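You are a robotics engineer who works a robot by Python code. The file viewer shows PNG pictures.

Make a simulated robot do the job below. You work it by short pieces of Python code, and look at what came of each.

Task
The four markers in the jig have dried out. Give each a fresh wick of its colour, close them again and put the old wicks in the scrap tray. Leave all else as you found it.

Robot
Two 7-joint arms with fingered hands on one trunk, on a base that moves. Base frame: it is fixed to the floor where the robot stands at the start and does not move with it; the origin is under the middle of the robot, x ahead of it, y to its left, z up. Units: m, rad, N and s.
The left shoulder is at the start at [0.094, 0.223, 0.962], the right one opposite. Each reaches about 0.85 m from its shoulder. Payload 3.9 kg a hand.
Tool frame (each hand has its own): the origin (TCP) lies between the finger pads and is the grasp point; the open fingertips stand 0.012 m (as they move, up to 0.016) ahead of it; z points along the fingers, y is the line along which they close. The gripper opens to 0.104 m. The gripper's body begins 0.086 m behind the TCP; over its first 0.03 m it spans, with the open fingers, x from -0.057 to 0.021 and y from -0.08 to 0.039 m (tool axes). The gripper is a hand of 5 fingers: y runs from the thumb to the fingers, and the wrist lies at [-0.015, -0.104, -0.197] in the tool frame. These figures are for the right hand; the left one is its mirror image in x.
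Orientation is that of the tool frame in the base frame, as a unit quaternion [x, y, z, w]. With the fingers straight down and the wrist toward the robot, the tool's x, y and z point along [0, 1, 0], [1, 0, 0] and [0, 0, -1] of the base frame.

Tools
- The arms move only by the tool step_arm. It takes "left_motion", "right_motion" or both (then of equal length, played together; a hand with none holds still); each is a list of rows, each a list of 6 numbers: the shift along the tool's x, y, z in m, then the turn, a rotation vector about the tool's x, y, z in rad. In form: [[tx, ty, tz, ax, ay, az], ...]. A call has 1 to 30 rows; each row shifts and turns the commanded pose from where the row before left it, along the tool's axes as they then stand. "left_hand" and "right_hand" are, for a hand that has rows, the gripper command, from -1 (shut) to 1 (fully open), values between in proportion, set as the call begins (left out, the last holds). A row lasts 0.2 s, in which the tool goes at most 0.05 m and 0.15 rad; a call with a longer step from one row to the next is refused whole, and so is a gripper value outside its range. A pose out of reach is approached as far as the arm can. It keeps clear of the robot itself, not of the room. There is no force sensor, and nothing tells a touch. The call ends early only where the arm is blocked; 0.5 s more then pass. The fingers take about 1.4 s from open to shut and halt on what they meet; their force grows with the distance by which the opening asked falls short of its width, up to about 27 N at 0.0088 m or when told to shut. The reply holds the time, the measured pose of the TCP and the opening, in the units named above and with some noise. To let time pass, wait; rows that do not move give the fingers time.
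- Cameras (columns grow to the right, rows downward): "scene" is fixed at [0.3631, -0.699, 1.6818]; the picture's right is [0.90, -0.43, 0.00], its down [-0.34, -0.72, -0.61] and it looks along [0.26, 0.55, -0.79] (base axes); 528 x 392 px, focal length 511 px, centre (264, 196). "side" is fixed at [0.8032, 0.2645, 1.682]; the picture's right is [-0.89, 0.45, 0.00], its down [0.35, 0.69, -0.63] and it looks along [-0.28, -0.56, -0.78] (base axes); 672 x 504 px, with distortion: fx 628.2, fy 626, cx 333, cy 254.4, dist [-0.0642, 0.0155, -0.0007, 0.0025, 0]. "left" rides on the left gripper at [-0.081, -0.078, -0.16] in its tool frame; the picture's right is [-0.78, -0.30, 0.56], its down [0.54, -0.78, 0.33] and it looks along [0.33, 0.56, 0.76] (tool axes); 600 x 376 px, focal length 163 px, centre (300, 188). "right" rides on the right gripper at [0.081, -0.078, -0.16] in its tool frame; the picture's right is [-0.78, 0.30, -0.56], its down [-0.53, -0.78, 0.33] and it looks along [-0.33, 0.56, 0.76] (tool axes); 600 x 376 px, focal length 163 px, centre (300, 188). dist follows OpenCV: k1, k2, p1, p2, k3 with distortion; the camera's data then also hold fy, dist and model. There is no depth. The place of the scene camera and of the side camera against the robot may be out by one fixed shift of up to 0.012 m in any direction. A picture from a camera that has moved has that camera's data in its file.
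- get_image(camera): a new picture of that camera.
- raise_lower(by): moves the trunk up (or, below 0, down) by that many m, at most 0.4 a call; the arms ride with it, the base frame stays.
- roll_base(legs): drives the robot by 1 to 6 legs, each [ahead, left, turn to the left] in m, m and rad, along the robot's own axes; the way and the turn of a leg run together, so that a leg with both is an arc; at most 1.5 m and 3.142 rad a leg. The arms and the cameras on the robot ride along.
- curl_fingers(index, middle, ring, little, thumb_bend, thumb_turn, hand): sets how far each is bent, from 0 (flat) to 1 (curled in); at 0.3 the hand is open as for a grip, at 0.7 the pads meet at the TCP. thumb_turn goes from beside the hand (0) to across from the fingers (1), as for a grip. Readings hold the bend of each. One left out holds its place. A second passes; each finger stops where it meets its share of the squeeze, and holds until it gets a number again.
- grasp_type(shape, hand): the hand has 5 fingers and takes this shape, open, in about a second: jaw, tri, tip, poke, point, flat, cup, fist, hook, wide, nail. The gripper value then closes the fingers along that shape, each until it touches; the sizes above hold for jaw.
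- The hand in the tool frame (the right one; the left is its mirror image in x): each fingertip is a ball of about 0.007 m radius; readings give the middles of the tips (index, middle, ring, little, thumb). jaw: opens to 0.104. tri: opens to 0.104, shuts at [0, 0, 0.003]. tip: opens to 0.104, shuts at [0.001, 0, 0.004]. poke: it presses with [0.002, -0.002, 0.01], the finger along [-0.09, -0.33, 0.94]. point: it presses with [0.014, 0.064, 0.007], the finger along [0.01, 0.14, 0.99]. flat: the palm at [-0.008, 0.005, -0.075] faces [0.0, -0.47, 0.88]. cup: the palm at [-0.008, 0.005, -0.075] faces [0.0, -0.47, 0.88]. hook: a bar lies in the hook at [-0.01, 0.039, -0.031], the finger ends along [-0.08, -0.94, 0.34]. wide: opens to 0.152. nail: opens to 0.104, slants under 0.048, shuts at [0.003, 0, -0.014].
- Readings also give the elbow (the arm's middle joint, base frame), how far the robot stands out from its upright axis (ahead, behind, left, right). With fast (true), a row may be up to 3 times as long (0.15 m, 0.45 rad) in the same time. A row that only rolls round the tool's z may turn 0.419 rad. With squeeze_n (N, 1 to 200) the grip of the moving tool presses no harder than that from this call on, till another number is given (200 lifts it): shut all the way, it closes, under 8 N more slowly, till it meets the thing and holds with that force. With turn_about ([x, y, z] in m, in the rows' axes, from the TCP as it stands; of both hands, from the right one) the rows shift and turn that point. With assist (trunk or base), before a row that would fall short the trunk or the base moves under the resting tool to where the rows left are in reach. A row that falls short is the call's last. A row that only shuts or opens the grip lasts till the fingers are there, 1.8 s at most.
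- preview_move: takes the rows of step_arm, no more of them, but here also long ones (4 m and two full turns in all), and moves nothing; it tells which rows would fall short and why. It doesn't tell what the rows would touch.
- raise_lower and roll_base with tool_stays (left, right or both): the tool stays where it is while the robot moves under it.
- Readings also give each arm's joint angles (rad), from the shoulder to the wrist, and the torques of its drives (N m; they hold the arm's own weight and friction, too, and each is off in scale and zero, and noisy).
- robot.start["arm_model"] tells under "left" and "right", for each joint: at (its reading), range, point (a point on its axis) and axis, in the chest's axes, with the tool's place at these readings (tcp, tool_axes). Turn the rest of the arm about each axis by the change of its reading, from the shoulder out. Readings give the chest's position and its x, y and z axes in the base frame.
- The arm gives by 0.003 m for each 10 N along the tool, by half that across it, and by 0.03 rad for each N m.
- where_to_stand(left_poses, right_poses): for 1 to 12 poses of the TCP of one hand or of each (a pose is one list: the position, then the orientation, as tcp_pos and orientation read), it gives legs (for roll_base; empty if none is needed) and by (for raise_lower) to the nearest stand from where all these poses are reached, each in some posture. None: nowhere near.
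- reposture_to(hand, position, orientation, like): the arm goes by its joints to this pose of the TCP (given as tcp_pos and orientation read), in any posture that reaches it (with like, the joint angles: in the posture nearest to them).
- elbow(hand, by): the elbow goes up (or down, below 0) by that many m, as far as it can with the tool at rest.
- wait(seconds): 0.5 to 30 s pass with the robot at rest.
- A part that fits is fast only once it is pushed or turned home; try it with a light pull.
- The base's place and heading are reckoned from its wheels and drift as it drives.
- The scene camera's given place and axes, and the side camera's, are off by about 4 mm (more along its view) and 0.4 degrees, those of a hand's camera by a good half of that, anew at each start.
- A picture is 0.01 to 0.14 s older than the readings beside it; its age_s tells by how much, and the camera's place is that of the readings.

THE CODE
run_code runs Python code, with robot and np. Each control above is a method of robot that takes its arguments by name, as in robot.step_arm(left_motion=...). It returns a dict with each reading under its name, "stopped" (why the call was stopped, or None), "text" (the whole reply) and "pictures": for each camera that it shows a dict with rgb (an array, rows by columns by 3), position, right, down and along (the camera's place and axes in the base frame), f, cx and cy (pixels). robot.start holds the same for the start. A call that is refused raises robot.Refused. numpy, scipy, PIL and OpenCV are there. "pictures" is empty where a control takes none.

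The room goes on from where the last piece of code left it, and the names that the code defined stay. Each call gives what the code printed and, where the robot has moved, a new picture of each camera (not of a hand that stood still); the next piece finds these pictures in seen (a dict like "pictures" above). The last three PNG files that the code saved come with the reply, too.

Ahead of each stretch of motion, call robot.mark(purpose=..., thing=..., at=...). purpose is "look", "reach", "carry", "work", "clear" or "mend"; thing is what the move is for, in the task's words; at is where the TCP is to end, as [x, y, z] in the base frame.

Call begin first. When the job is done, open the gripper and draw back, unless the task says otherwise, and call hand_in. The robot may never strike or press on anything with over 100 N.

Request:
begin()

```text
The code runs in /workdir/runs/start0.
t: 0.0
left_tcp_pos: [0.5999, 0.0703, 1.066]
left_orientation: [0.707, 0.708, -0.001, -0.001]
left_width: 0.1034
left_shape: jaw
left_bend: [0.3, 0.3, 0.3, 0.3, 0.3, 0.97]
left_fingertips: [[-0.0059, 0.0584, 0.0028], [0.0108, 0.0594, 0.0044], [0.0282, 0.0597, -0.0001], [0.0423, 0.0568, -0.0191], [-0.0003, -0.0588, 0.0017]]
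left_joint angles: [2.105, 0.222, -0.855, 1.333, 0.977, -2.014, 0.827]
left_joint torques: [11.82, 0.13, 5.11, 0.12, -0.61, 0.59, 0.01]
left_elbow: [0.4046, 0.2783, 1.0484]
right_tcp_pos: [0.3932, -0.3827, 1.1346]
right_orientation: [0.707, 0.707, 0.0, 0.0]
right_width: 0.1036
right_shape: jaw
right_bend: [0.3, 0.3, 0.3, 0.3, 0.3, 0.97]
right_fingertips: [[0.006, 0.058, 0.0025], [-0.0109, 0.0592, 0.0045], [-0.0275, 0.0583, -0.0002], [-0.0428, 0.0568, -0.019], [-0.0005, -0.0595, 0.0021]]
right_joint angles: [2.847, 1.182, -1.415, 1.667, -1.389, 2.012, -2.606]
right_joint torques: [7.36, -12.28, 3.38, -0.59, -0.54, -0.68, 0.01]
right_elbow: [0.1702, -0.5174, 1.0792]
trunk travel left (down, up): [-0.1, 0.291]
robot x, y, heading: [-0.0006, 0.001, 0.004]
stands out: [0.676, 0.446, 0.357, 0.587]
chest position: [0.0591, 0.0001, 0.9727]
chest axes: [[0.9546, 0.0005, -0.2978], [0.0, 1.0, 0.0016], [0.2978, -0.0015, 0.9546]]
at 0 s; pictures: scene, right, left, side
```

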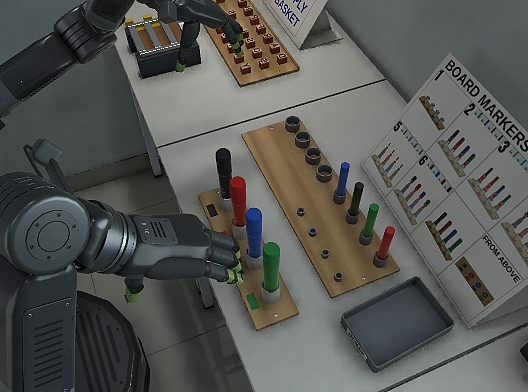

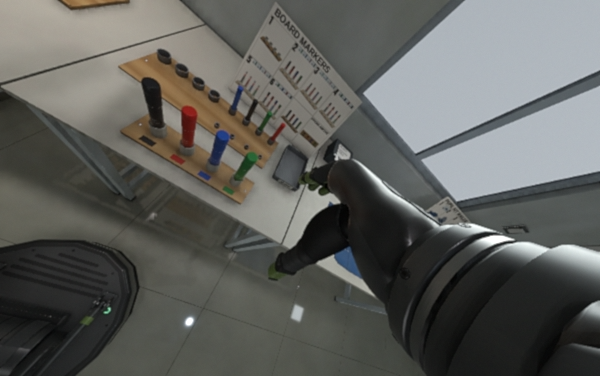

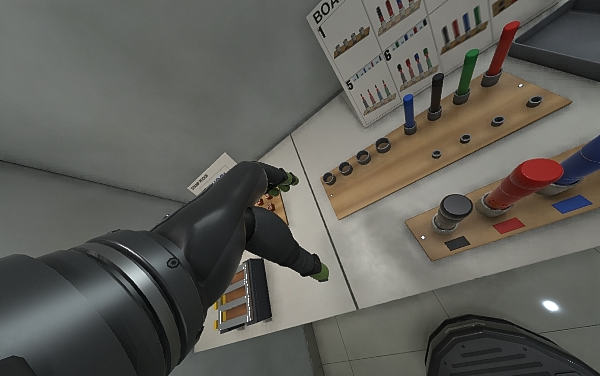

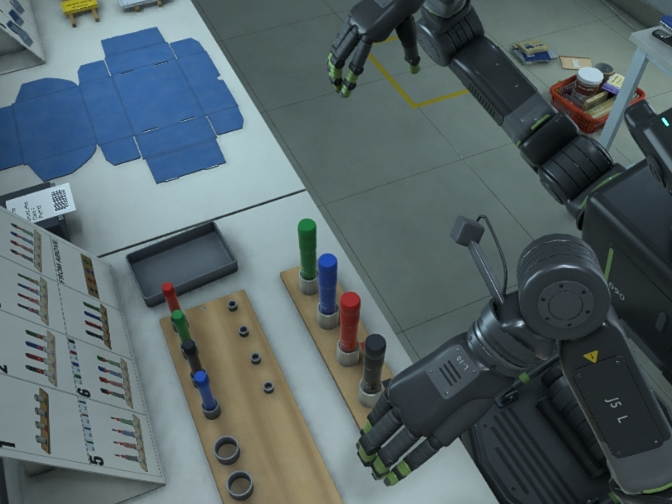

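```python
from PIL import Image
import cv2, json
S=robot.start
print(S.keys())
for k,v in S['pictures'].items():
    print(k,{a:(b if a!='rgb' else b.shape) for a,b in v.items()})
def crop(p,box,s,name):
    im=Image.fromarray(p['rgb'] if isinstance(p,dict) else p).crop(box)
    im=im.resize((int(im.width*s),int(im.height*s)),Image.BICUBIC); im.save(name); return im
P=S['pictures']
crop(P['scene'],(350,40,528,340),5,'a.png')
crop(P['side'],(0,190,420,504),3,'b.png')
crop(P['left'],(290,0,600,270),4,'c.png')
print(S['arm_model'])
```

```text
dict_keys(['stopped', 'text', 't', 'left_tcp_pos', 'left_orientation', 'left_width', 'left_shape', 'left_bend', 'left_fingertips', 'left_joint angles', 'left_joint torques', 'left_elbow', 'right_tcp_pos', 'right_orientation', 'right_width', 'right_shape', 'right_bend', 'right_fingertips', 'right_joint angles', 'right_joint torques', 'right_elbow', 'trunk travel left (down, up)', 'robot x, y, heading', 'stands out', 'chest position', 'chest axes', 'pictures', 'arm_model'])
scene {'position': array([ 0.3631, -0.699 ,  1.6818]), 'right': array([ 0.9049, -0.4256,  0.    ]), 'down': array([-0.3383, -0.7192, -0.6069]), 'along': array([ 0.2583,  0.5492, -0.7947]), 'f': 511.3, 'cx': 264.0, 'cy': 196.0, 'age_s': 0.018, 'rgb': (392, 528, 3)}
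right {'position': array([ 0.3147, -0.3022,  1.2954]), 'right': array([ 0.2938, -0.7773,  0.5563]), 'down': array([-0.7769, -0.5333, -0.3348]), 'along': array([ 0.5569, -0.3338, -0.7606]), 'f': 162.9, 'cx': 300.0, 'cy': 188.0, 'age_s': 0.046, 'rgb': (376, 600, 3)}
left {'position': array([ 0.5232, -0.0096,  1.2269]), 'right': array([-0.2958, -0.7761, -0.5569]), 'down': array([-0.7786,  0.5336, -0.3302]), 'along': array([ 0.5535,  0.336 , -0.7621]), 'f': 162.9, 'cx': 300.0, 'cy': 188.0, 'age_s': 0.031, 'rgb': (376, 600, 3)}
side {'position': array([0.8032, 0.2645, 1.682 ]), 'right': array([-0.8929,  0.4502,  0.    ]), 'down': array([ 0.3502,  0.6946, -0.6284]), 'along': array([-0.2829, -0.5611, -0.7779]), 'f': 628.2, 'cx': 333.0, 'cy': 254.4, 'fy': 626.0, 'dist': array([-0.0642,  0.0155, -0.0007,  0.0025,  0.    ]), 'model': 'radial', 'age_s': 0.034, 'rgb': (504, 672, 3)}
{'left': {'at': [2.10557, 0.22113, -0.85521, 1.33413, 0.97791, -2.01376, 0.82781], 'range': [[-1.15192, 2.96706], [-0.40143, 2.56563], [-2.56563, 2.56563], [0.03491, 2.51327], [-2.86234, 2.86234], [-2.00713, 2.00713], [-3.00197, 3.00197]], 'point': [[0.0375, 0.1551, -0.0001], [0.0375, 0.2246, -0.0002], [0.1199, 0.2462, 0.0488], [0.3083, 0.2819, 0.1762], [0.3263, 0.2254, 0.2553], [0.3279, 0.089, 0.4092], [0.3726, 0.0889, 0.3771]], 'axis': [[-0.0005, -1.0, 0.0015], [-0.5118, 0.0015, 0.8591], [-0.8383, -0.2198, -0.499], [0.5097, -0.6411, -0.5738], [-0.0081, 0.6633, -0.7483], [-0.4287, -0.6784, -0.5966], [-0.8128, 0.0013, 0.5826]], 'slides': [False, False, False, False, False, False, False], 'tcp': [0.4865, 0.0736, 0.2521], 'tool_axes': [[-0.0005, 1.0, -0.0028], [0.9544, 0.0013, 0.2985], [0.2985, -0.0025, -0.9544]]}, 'right': {'at': [2.84681, 1.18211, -1.41494, 1.66714, -1.38998, 2.01324, -2.60613], 'range':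 [[-1.15192, 2.96706], [-0.40143, 2.56563], [-2.56563, 2.56563], [0.03491, 2.51327], [-2.86234, 2.86234], [-2.00713, 2.00713], [-3.00197, 3.00197]], 'point': [[0.0374, -0.152, 0.0003], [0.0373, -0.2215, 0.0004], [0.048, -0.3124, 0.0362], [0.0753, -0.517, 0.1382], [0.0877, -0.4899, 0.2324], [0.109, -0.3947, 0.4134], [0.1538, -0.3948, 0.3814]], 'axis': [[-0.0005, -1.0, 0.0015], [0.9576, -0.0009, -0.2881], [0.1088, -0.9249, 0.3644], [-0.9874, -0.0582, 0.1471], [0.1038, 0.463, 0.8802], [-0.2949, 0.8596, -0.4174], [0.814, -0.0028, -0.5809]], 'slides': [False, False, False, False, False, False, False], 'tcp': [0.2679, -0.3803, 0.2566], 'tool_axes': [[0.0017, 1.0, -0.0024], [0.9538, -0.0009, 0.3005], [0.3005, -0.0028, -0.9538]]}}
at 0 s; pictures: a.png, b.png, c.png
```

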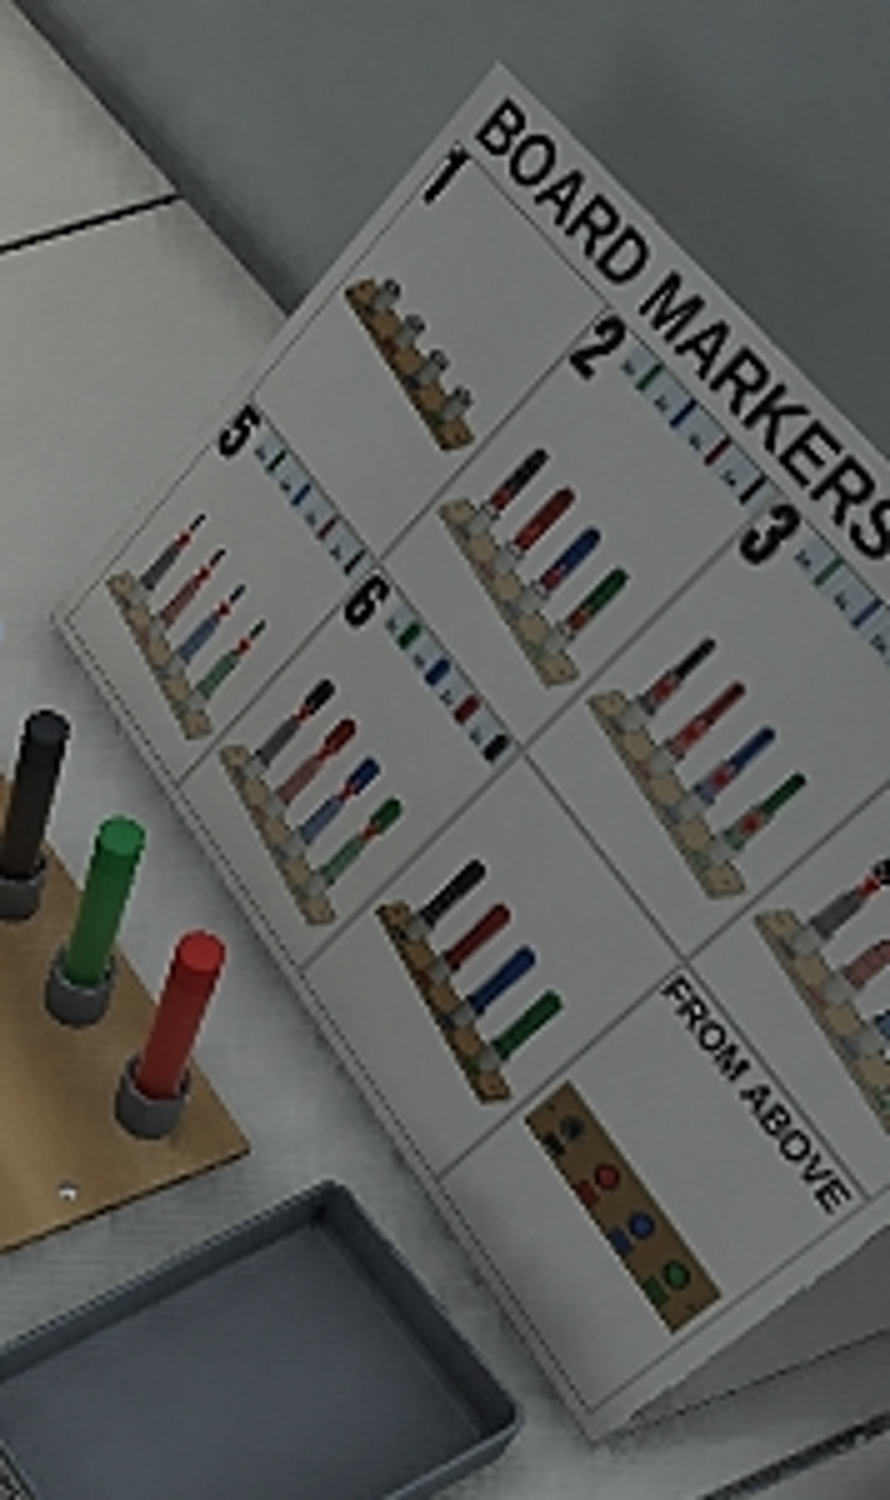

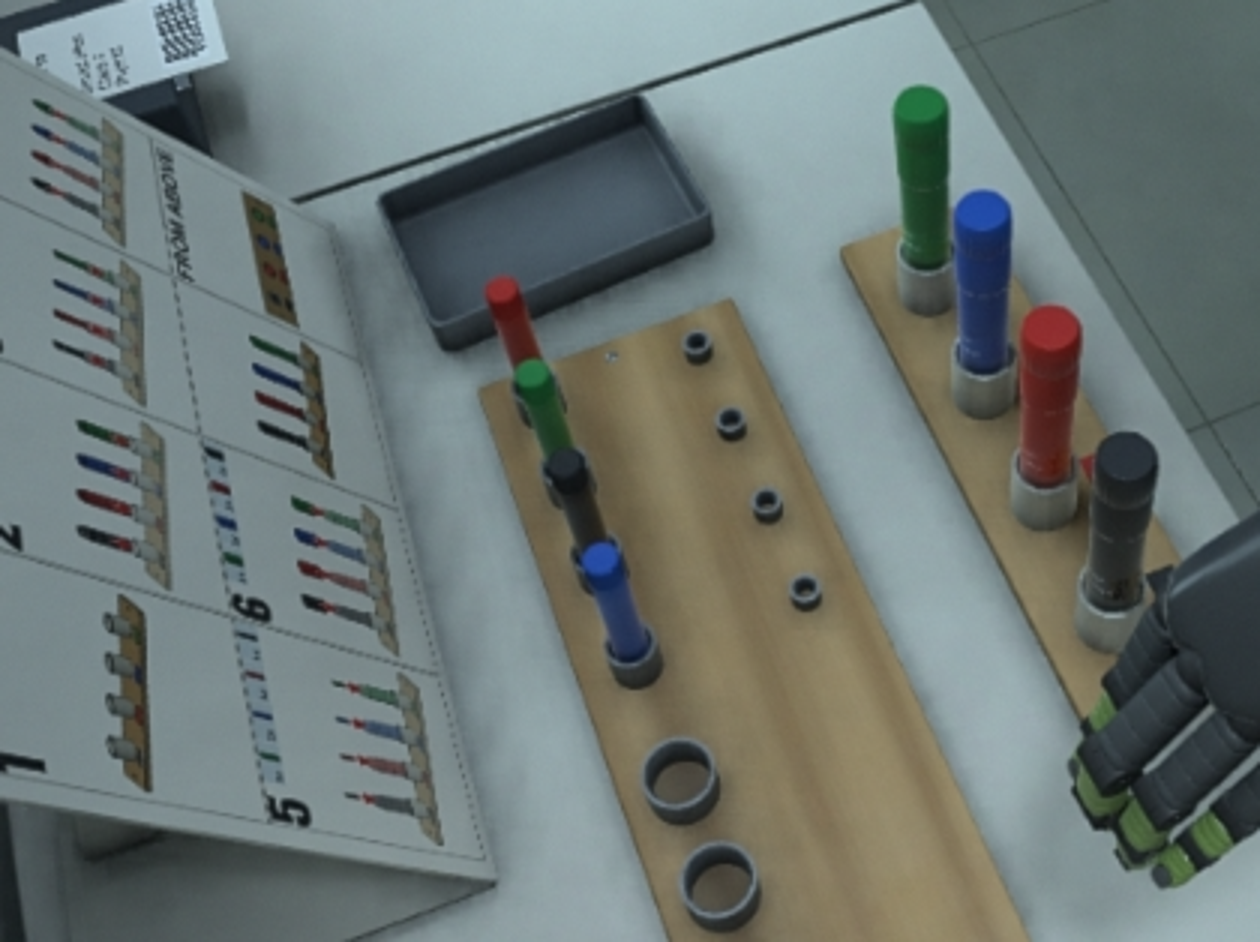

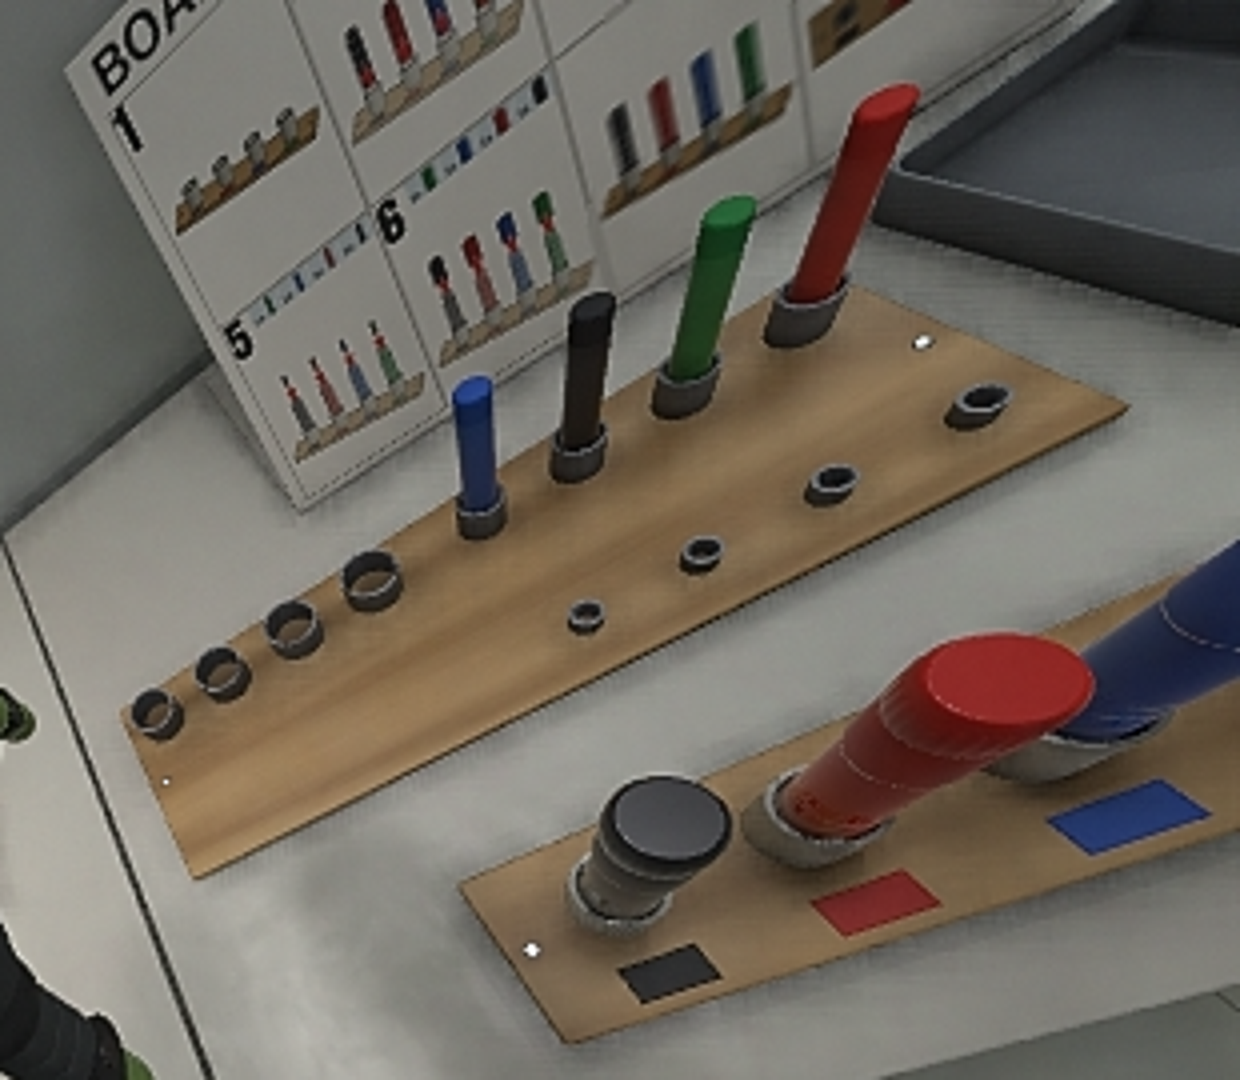

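```python
def grab(cam,n=6):
    ims=[]
    for i in range(n):
        r=robot.get_image(camera=cam); p=r['pictures'][cam]; ims.append(p['rgb'].astype(float))
    p=dict(p); p['rgb']=np.clip(np.mean(ims,0)+.5,0,255).astype(np.uint8); return p
A={c:grab(c,10) for c in ['scene','side','left','right']}
def ray(p,u,v):
    x=(u-p['cx'])/p['f']; y=(v-p['cy'])/p.get('fy',p['f'])
    if 'dist' in p:
        K=np.array([[p['f'],0,p['cx']],[0,p['fy'],p['cy']],[0,0,1.]])
        x,y=cv2.undistortPoints(np.array([[[u,v]]],float),K,np.array(p['dist']))[0,0]
    d=p['along']+x*p['right']+y*p['down']; return np.array(p['position']),d/np.linalg.norm(d)
def proj(p,X):
    X=np.atleast_2d(np.array(X,float))-p['position']
    c=np.stack([X@p['right'],X@p['down'],X@p['along']],1)
    if 'dist' in p:
        K=np.array([[p['f'],0,p['cx']],[0,p['fy'],p['cy']],[0,0,1.]])
        return cv2.projectPoints(c,np.zeros(3),np.zeros(3),K,np.array(p['dist']))[0][:,0].squeeze()
    return np.stack([p['cx']+p['f']*c[:,0]/c[:,2],p['cy']+p['f']*c[:,1]/c[:,2]],1).squeeze()
def tri(obs):
    M=np.zeros((3,3));b=np.zeros(3)
    for p,u,v in obs:
        o,d=ray(p,u,v);Q=np.eye(3)-np.outer(d,d);M+=Q;b+=Q@o
    X=np.linalg.solve(M,b)
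    return X,[np.round(proj(p,X)-[u,v],1) for p,u,v in obs]
def onz(p,u,v,z):
    o,d=ray(p,u,v); return o+d*(z-o[2])/d[2]
crop(A['side'],(0,195,130,400),6,'a.png')
crop(A['right'],(110,0,370,220),5,'b.png')
crop(A['scene'],(180,100,420,340),5,'c.png')
```

```text
at 0 s; pictures: a.png, b.png, c.png
```

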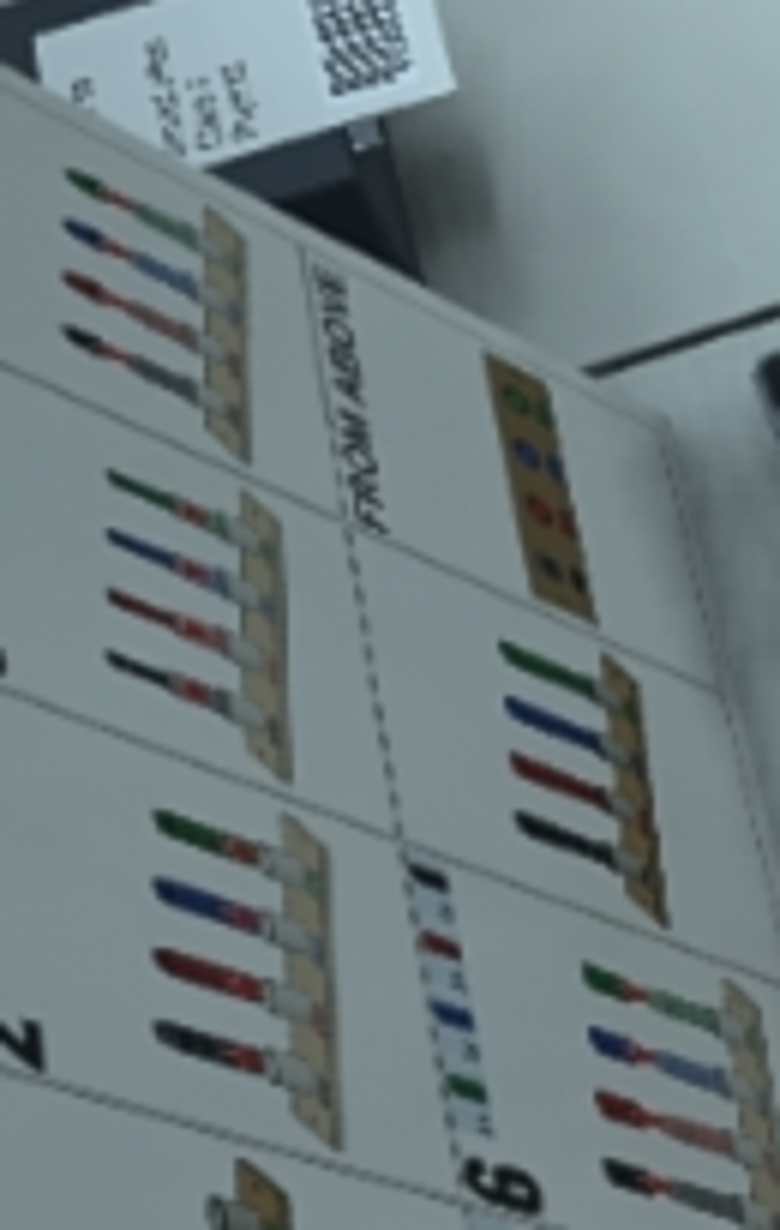

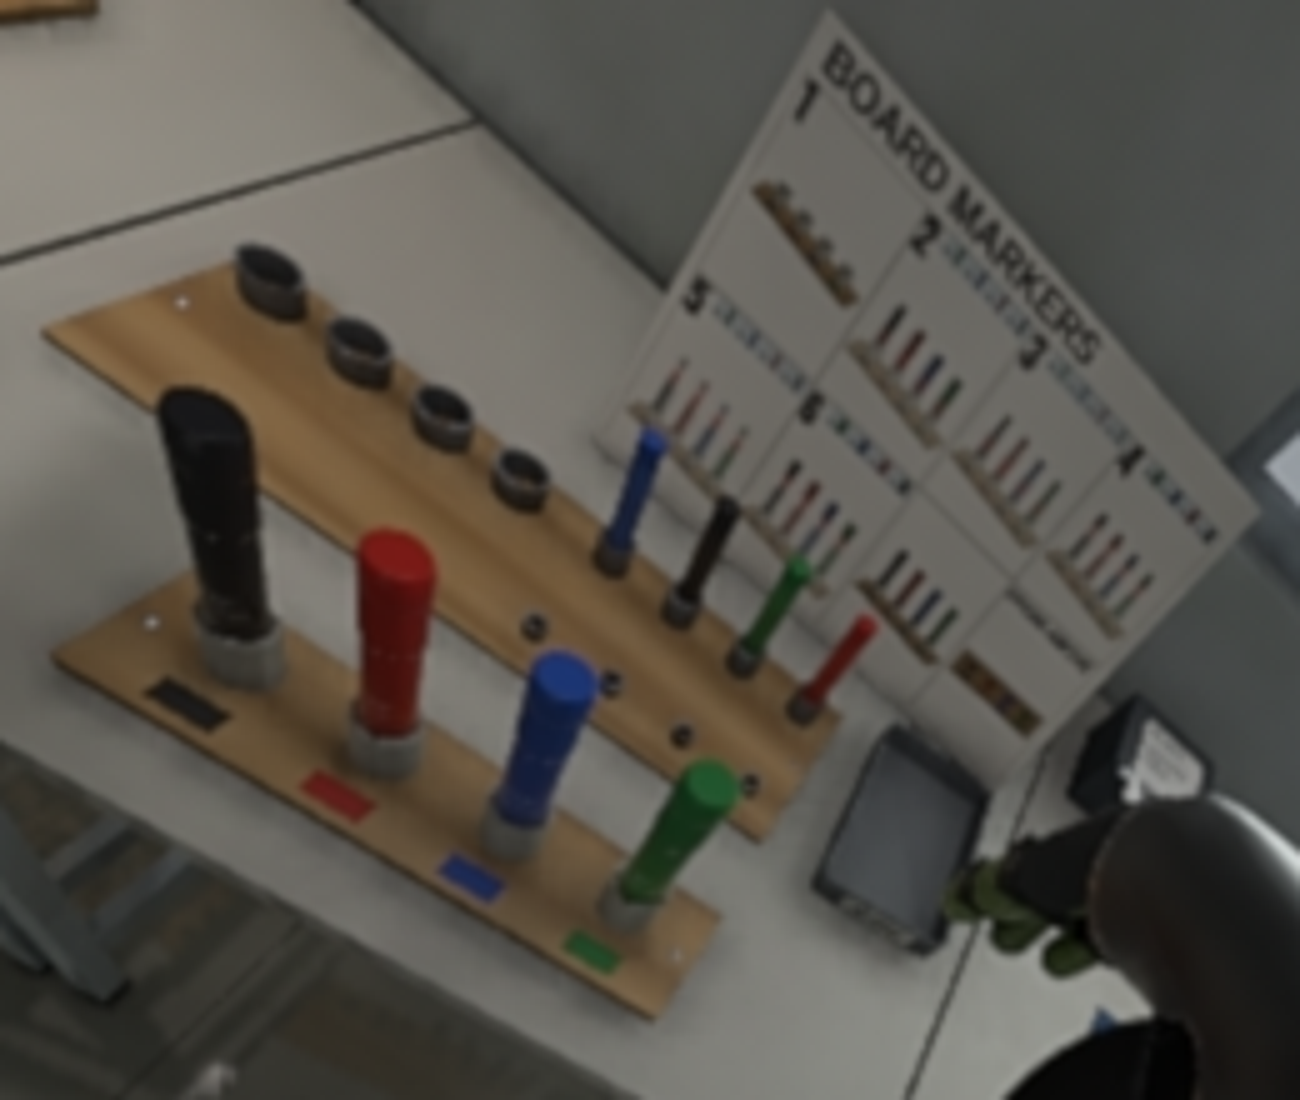

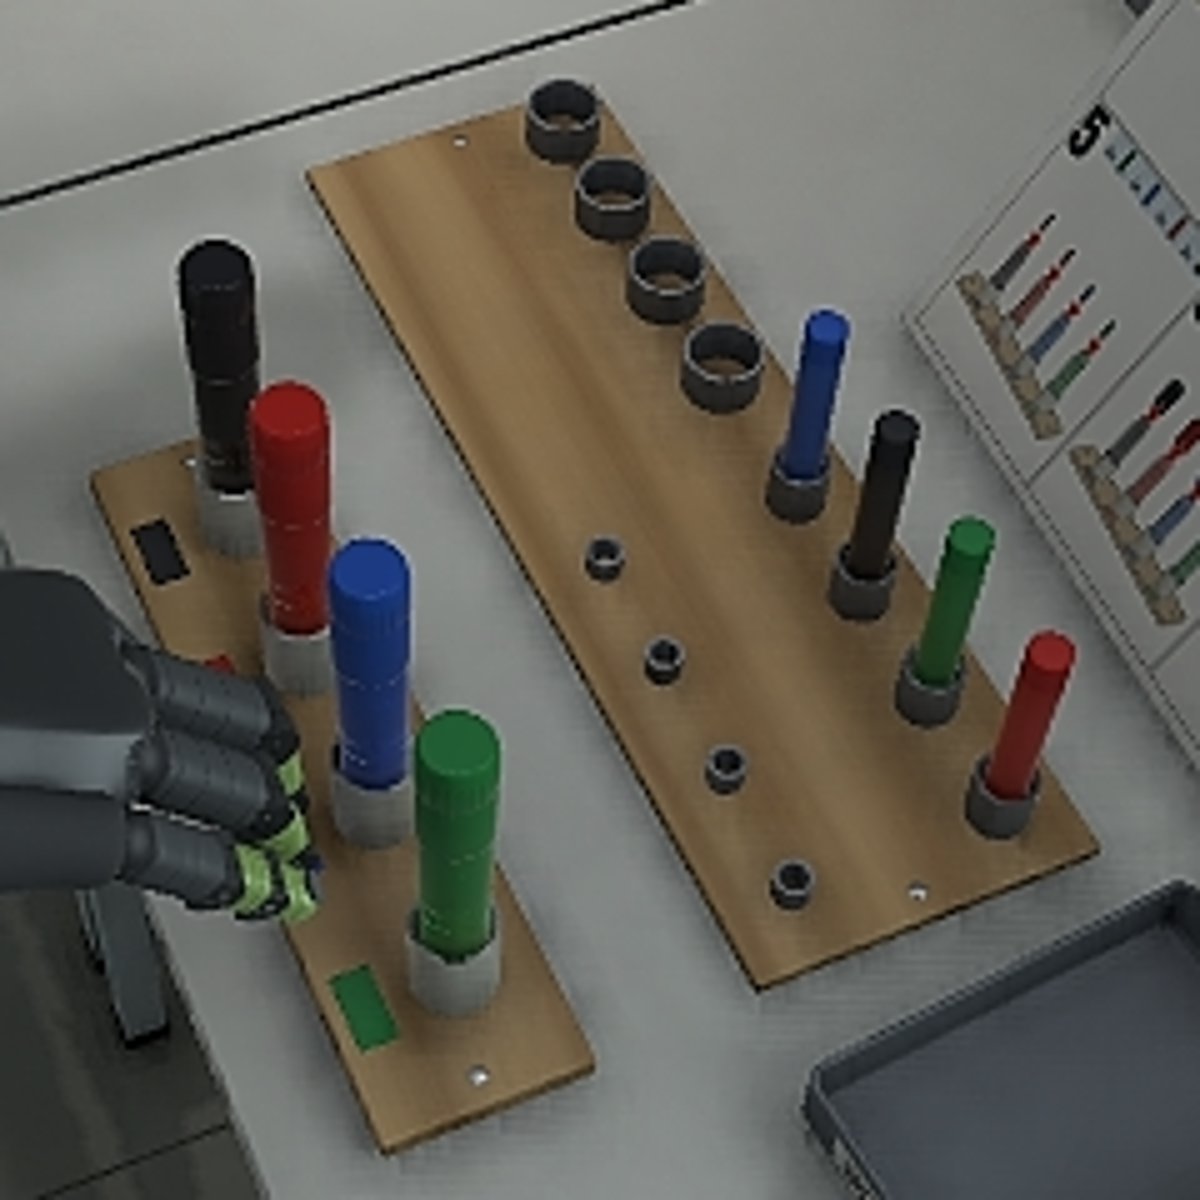

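```python
sc=lambda X,Y:(A['scene'],180+X/5,100+Y/5)
sd=lambda X,Y:(A['side'],X/3,190+Y/3)
lf=lambda X,Y:(A['left'],290+X/4,Y/4)
rt=lambda X,Y:(A['right'],110+X/5,Y/5)
OBS={
'capK':[sc(217,266),sd(1126,456),lf(667,820),rt(203,416)],
'capR':[sc(290,410),sd(1051,328),lf(1008,678),rt(396,556)],
'capB':[sc(370,568),sd(983,211),rt(564,677)],
'capG':[sc(457,741),sd(921,106),rt(712,784)],
'wB':[sc(827,328),sd(603,560),lf(474,388),rt(652,440)],
'wK':[sc(897,428),sd(567,465),lf(593,305),rt(728,507)],
'wG':[sc(970,537),sd(534,375),lf(730,212),rt(799,568)],
'wR':[sc(1051,652),sd(504,292),lf(889,102),rt(865,626)],
's0':[sc(604,552),sd(805,588),lf(587,611),rt(534,624)],
's1':[sc(664,655),sd(767,501),lf(703,549)],
's2':[sc(726,763),sd(731,419),lf(833,479),rt(683,733)],
's3':[sc(793,877),sd(697,343),lf(982,399)],
'L0':[sc(563,104),lf(155,708),rt(269,268)],
'L1':[sc(613,181),lf(222,666),rt(359,340)],
'L2':[sc(666,262),sd(720,877),lf(293,622),rt(443,407)],
'L3':[sc(723,349),sd(680,770),lf(372,572),rt(522,470)],
'scr1':[sc(918,891),sd(612,357),lf(922,342)],
'scr2':[sc(460,142),lf(165,781),rt(182,302)],
'scr3':[sc(190,463),lf(531,949),rt(151,622)],
'scr4':[sc(478,1076),rt(677,955)],
'bc1':[sc(761,988),sd(732,299),lf(1129,405)],
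'bc2':[sc(1099,849),sd(479,388)],
'jc1':[sc(595,1066),sd(841,247),rt(720,915)],
}
np.set_printoptions(precision=4,suppress=True,linewidth=160)
for k,o in OBS.items():
    X,r=tri(o); print(k,X,[tuple(a.tolist()) for a in r], '| fixed only', tri(o[:2])[0])
# card
c_tl=tri([(A['scene'],350+498/5,40+60/5),lf(65,70),rt(828,8)]);print(c_tl)
c_bl=tri([(A['scene'],350+52/5,40+620/5),lf(303,512),sd(495,882)]);print(c_bl)
c_br=tri([(A['scene'],350+595/5,40+1440/5),sd(335,222)]);print(c_br)
tl,bl,br=c_tl[0],c_bl[0],c_br[0]
def rect(p,W=1500,H=1000):
    a,b=np.meshgrid(np.linspace(0,1,W),np.linspace(0,1,H))
    X=tl+a[...,None]*(br-bl)+b[...,None]*(bl-tl)
    uv=proj(p,X.reshape(-1,3)).reshape(H,W,2).astype(np.float32)-.5
    im=cv2.remap(p['rgb'],uv[...,0],uv[...,1],cv2.INTER_CUBIC)
    return np.clip(im*1.7,0,255).astype(np.uint8)
Image.fromarray(rect(A['scene'])).save('a.png');Image.fromarray(rect(A['side'])).save('b.png');Image.fromarray(rect(A['left'])).save('c.png')
```

```text
capK [ 0.5619 -0.0831  0.9716] [(-3.5, 0.4), (3.0, 4.6), (3.2, -4.3), (3.8, -0.3)] | fixed only [ 0.5653 -0.0889  0.977 ]
capR [ 0.5593 -0.1585  0.9714] [(-3.4, 0.6), (2.7, 4.1), (2.5, -4.4), (3.7, -0.2)] | fixed only [ 0.5626 -0.1634  0.9769]
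capB [ 0.5573 -0.2346  0.9732] [(-2.9, 0.2), (1.8, 2.8), (4.1, -0.6)] | fixed only [ 0.5598 -0.2381  0.9771]
capG [ 0.5551 -0.3091  0.9724] [(-2.6, 0.5), (1.6, 2.9), (3.4, -0.7)] | fixed only [ 0.5571 -0.3122  0.9769]
wB [ 0.7829 -0.1689  0.9177] [(-3.1, 0.1), (1.2, 4.6), (1.0, -1.5), (2.6, 0.2)] | fixed only [ 0.7838 -0.1742  0.923 ]
wK [ 0.7816 -0.224   0.917 ] [(-3.0, 0.4), (1.0, 4.5), (1.0, -1.3), (2.5, -0.1)] | fixed only [ 0.7822 -0.2287  0.923 ]
wG [ 0.7795 -0.2794  0.9166] [(-2.9, 0.3), (1.1, 4.5), (1.0, -1.5), (2.4, -0.0)] | fixed only [ 0.78   -0.2839  0.9228]
wR [ 0.7777 -0.3349  0.9162] [(-3.2, 0.5), (0.8, 4.1), (0.4, -0.9), (2.5, -0.2)] | fixed only [ 0.7783 -0.3389  0.9226]
s0 [ 0.6923 -0.1658  0.8165] [(-2.8, 0.1), (2.2, 4.2), (1.3, -1.3), (2.7, -0.2)] | fixed only [ 0.6943 -0.1712  0.8226]
s1 [ 0.6921 -0.2234  0.8168] [(-1.7, 0.4), (0.3, 3.1), (2.1, -3.0)] | fixed only [ 0.6923 -0.2264  0.8222]
s2 [ 0.6889 -0.2763  0.8157] [(-2.7, 0.1), (1.7, 4.3), (1.6, -1.7), (2.3, -0.1)] | fixed only [ 0.6902 -0.2813  0.8226]
s3 [ 0.6884 -0.3339  0.8167] [(-1.5, 0.8), (0.4, 2.7), (2.6, -3.5)] | fixed only [ 0.6886 -0.3358  0.8226]
L0 [0.7965 0.0735 0.8179] [(-2.1, 0.8), (-1.4, -0.1), (2.3, 0.9)] | fixed only [0.7979 0.071  0.8182]
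L1 [0.7931 0.0165 0.8199] [(-2.2, 0.9), (-1.5, 0.0), (2.1, 0.6)] | fixed only [0.7944 0.0138 0.8208]
L2 [ 0.7856 -0.044   0.8287] [(-3.0, 0.7), (2.4, 4.2), (0.4, -1.5), (2.6, 0.0)] | fixed only [ 0.788  -0.0492  0.8349]
L3 [ 0.7839 -0.0992  0.8286] [(-3.1, 0.6), (2.1, 4.3), (0.5, -1.5), (2.6, 0.0)] | fixed only [ 0.786  -0.1045  0.835 ]
scr1 [ 0.7334 -0.3546  0.8053] [(-1.4, 0.6), (0.1, 2.7), (2.5, -3.1)] | fixed only [ 0.7331 -0.3564  0.8109]
scr2 [0.7543 0.0969 0.7907] [(-1.7, 0.3), (-1.1, -0.4), (1.8, 0.9)] | fixed only [0.7556 0.0955 0.7896]
scr3 [ 0.5574 -0.0376  0.8015] [(-2.5, 0.1), (-1.4, -1.0), (2.1, 0.3)] | fixed only [ 0.5586 -0.0394  0.8018]
scr4 [ 0.5521 -0.3456  0.7896] [(-0.5, 0.8), (0.1, -0.5)] | fixed only [ 0.5521 -0.3456  0.7896]
bc1 [ 0.6583 -0.3635  0.8036] [(-1.9, 0.7), (-0.2, 2.5), (2.9, -3.5)] | fixed only [ 0.6586 -0.3651  0.8092]
bc2 [ 0.8063 -0.3704  0.8103] [(-0.6, 0.1), (-0.7, -0.1)] | fixed only [ 0.8063 -0.3704  0.8103]
jc1 [ 0.5867 -0.3633  0.8091] [(-2.5, -1.0), (1.4, 3.0), (3.0, 0.2)] | fixed only [ 0.588  -0.3681  0.813 ]
(array([ 1.0406, -0.103 ,  1.0593]), [array([-1.3,  0.4]), array([-0.8,  1.4]), array([1.4, 0.3])])
(array([ 0.8828, -0.1007,  0.801 ]), [array([-1.6,  0.5]), array([ 0.8, -2.1]), array([0.4, 3.2])])
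(array([ 0.8495, -0.522 ,  0.8116]), [array([-1. ,  0.1]), array([-1. , -0.2])])
at 0 s; pictures: a.png, b.png, c.png
```

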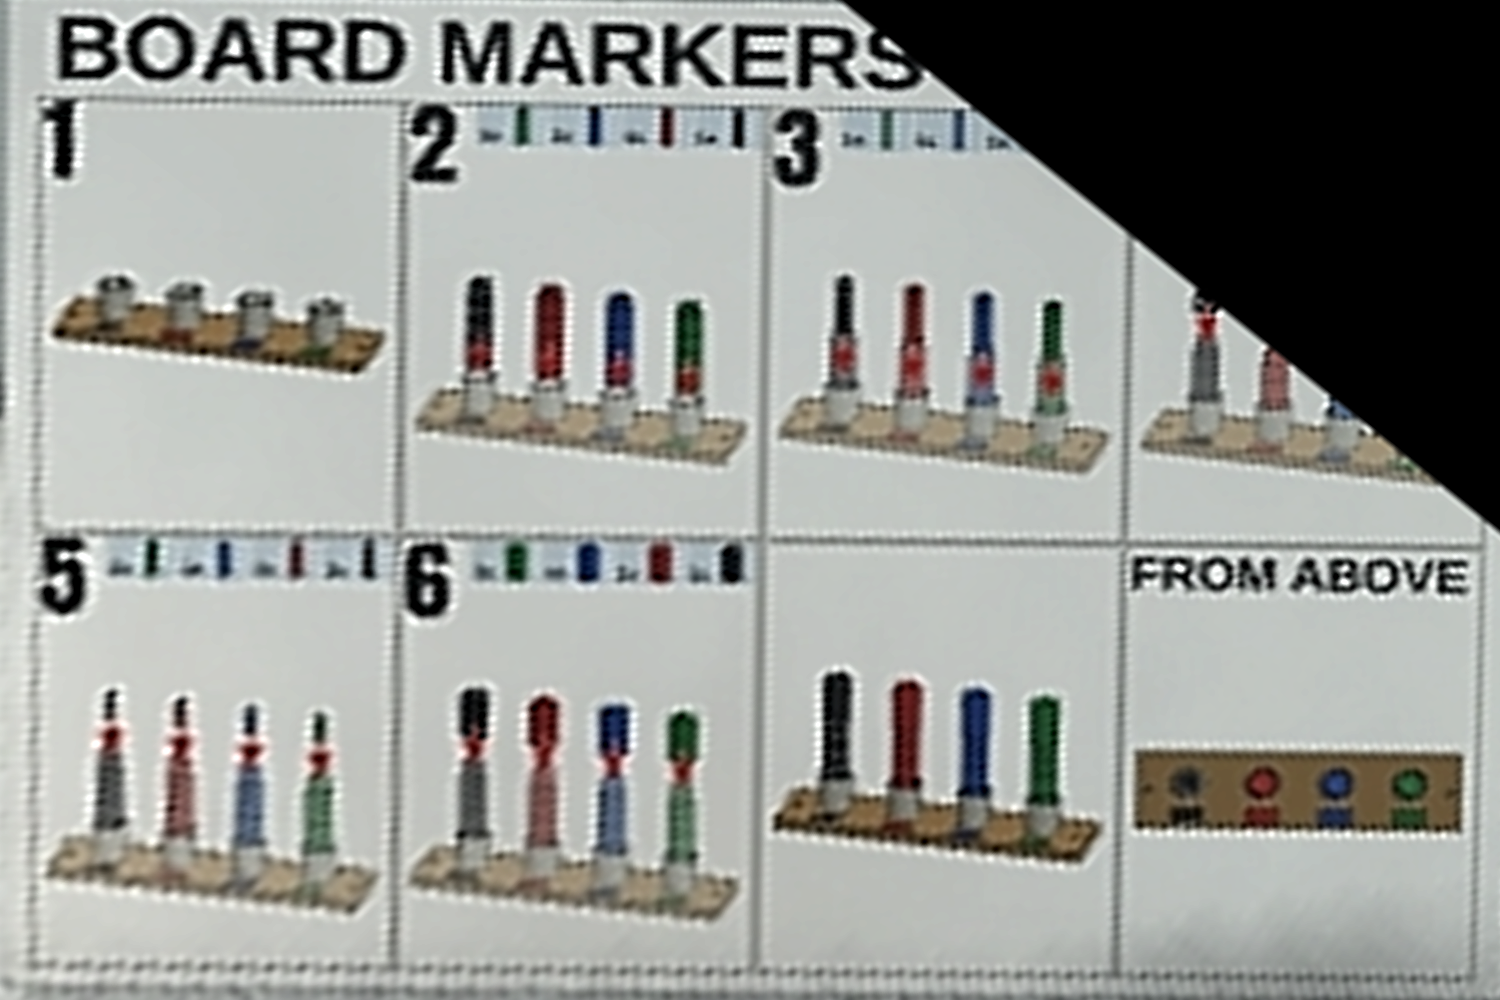

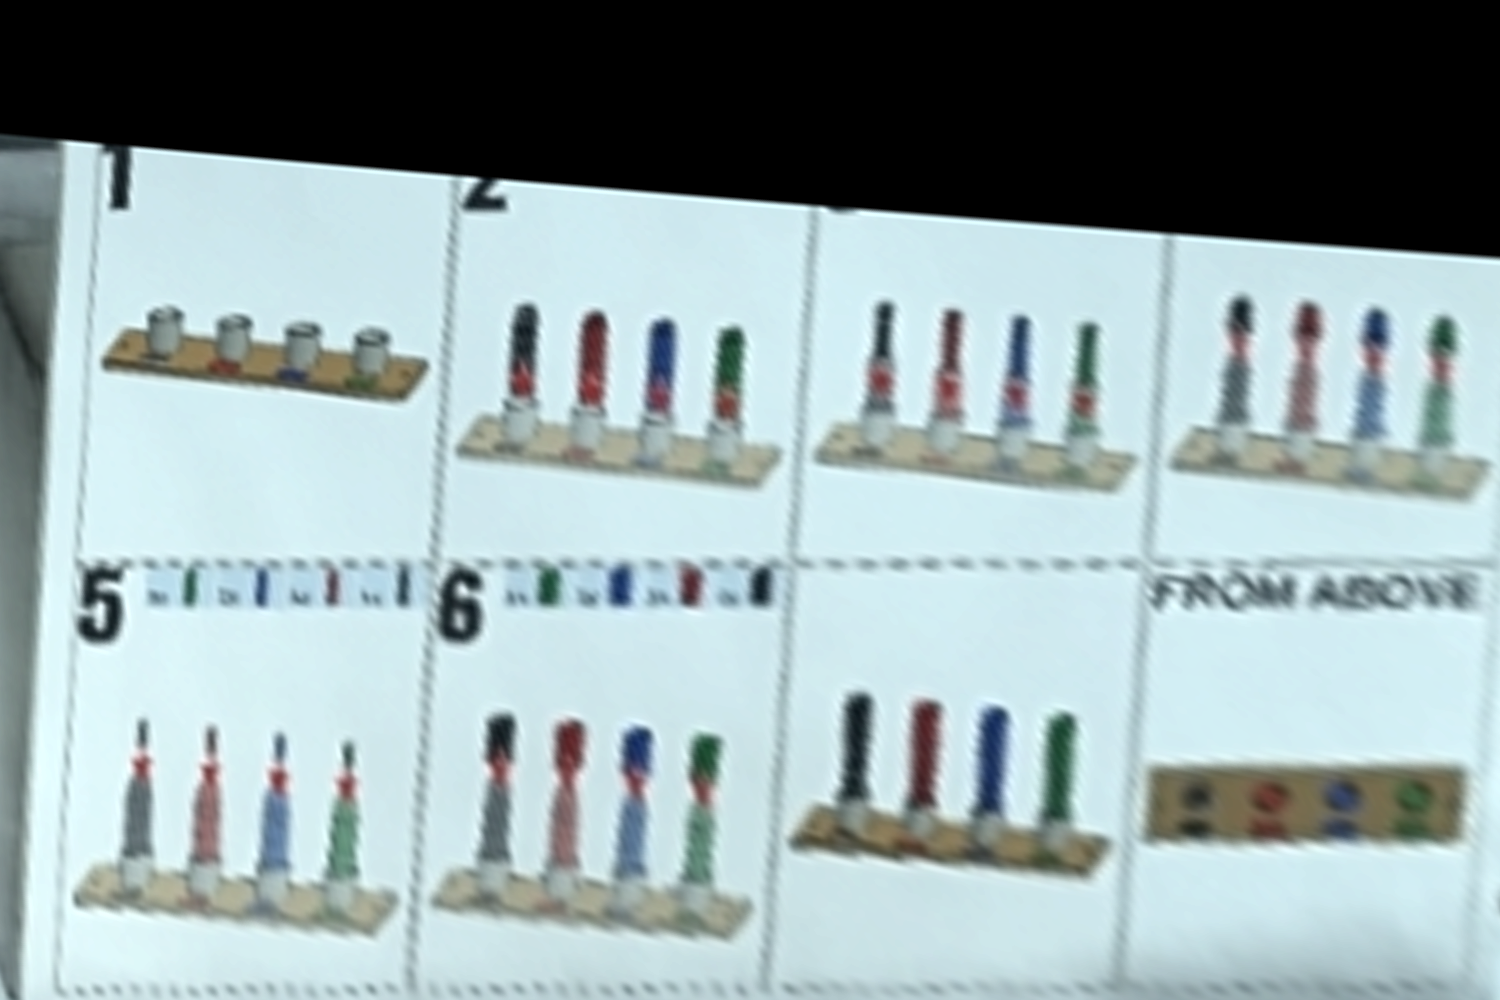

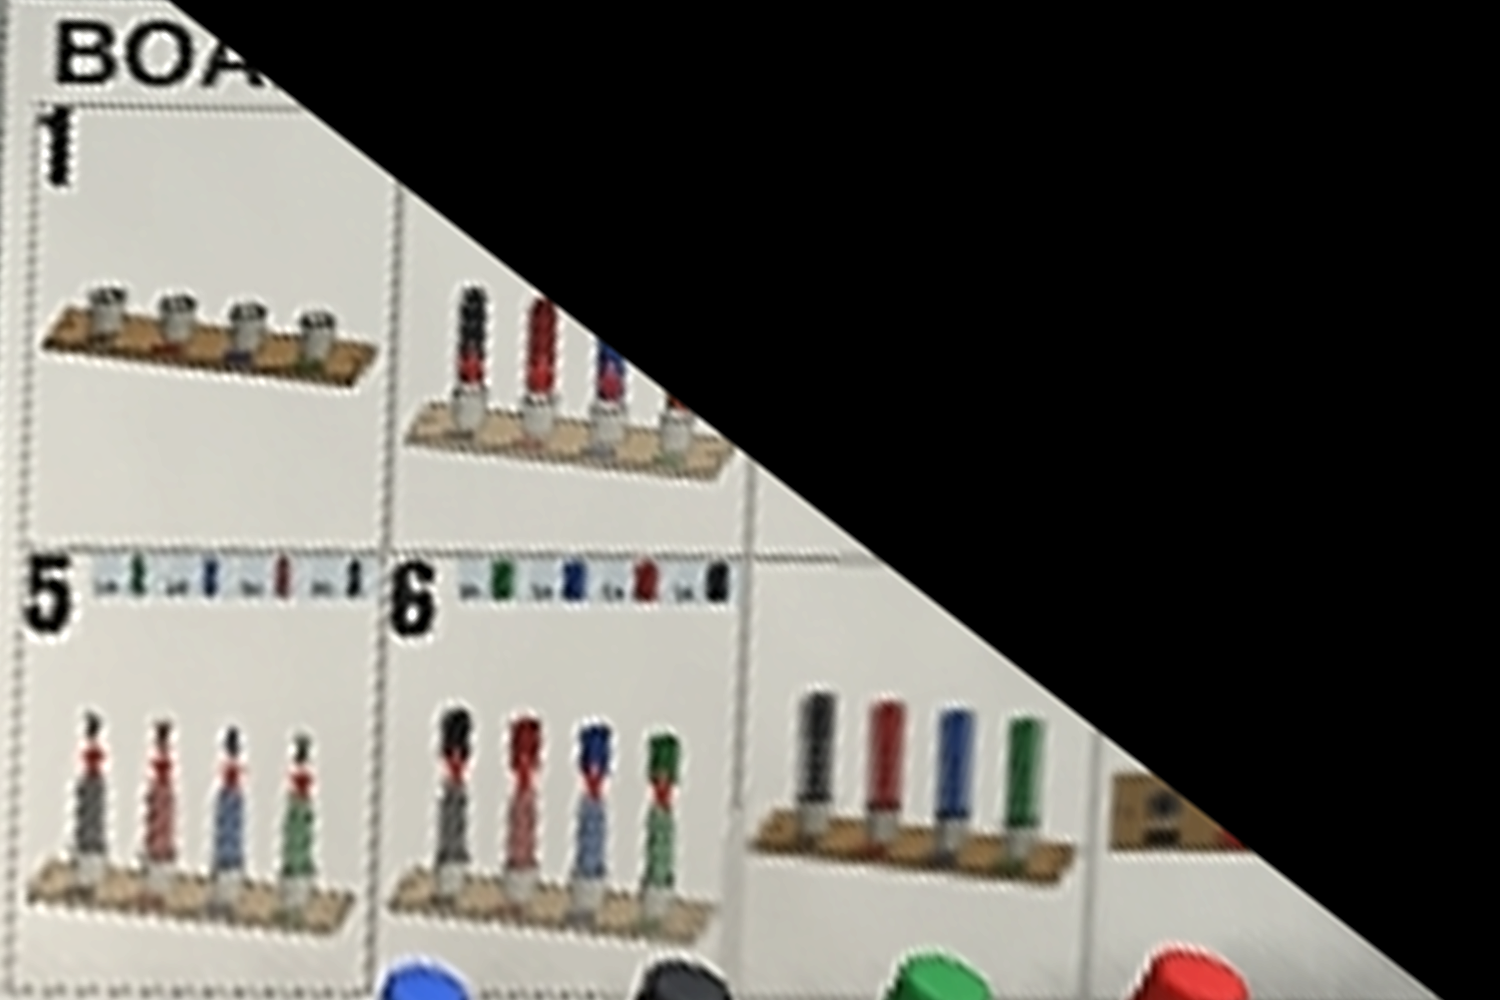

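```python
from scipy.spatial.transform import Rotation as Rot
from scipy.optimize import least_squares
rs=[robot.get_image(camera='right') for i in range(12)]
print(rs[0].keys())
print(rs[0]['text'])
print(np.std([r['pictures']['right']['position'] for r in rs],0),np.std([r['pictures']['right']['along'] for r in rs],0))
if 'right_tcp_pos' in rs[0]:
    print(np.mean([r['right_tcp_pos'] for r in rs],0),np.std([r['right_tcp_pos'] for r in rs],0),np.std([r['right_orientation'] for r in rs],0))
    print(np.std([r['right_joint torques'] for r in rs],0),np.std([r['right_joint angles'] for r in rs],0), np.std([r['right_width'] for r in rs]))
crop(A['side'],(280,205,400,420),6,'a.png')
crop(A['left'],(410,130,600,260),7,'b.png')
crop(A['scene'],(200,135,300,320),7,'c.png')
```

```text
dict_keys(['stopped', 'text', 'taken', 'pictures'])
taken
[0. 0. 0.] [0. 0. 0.]
at 0 s; pictures: a.png, b.png, c.png
```

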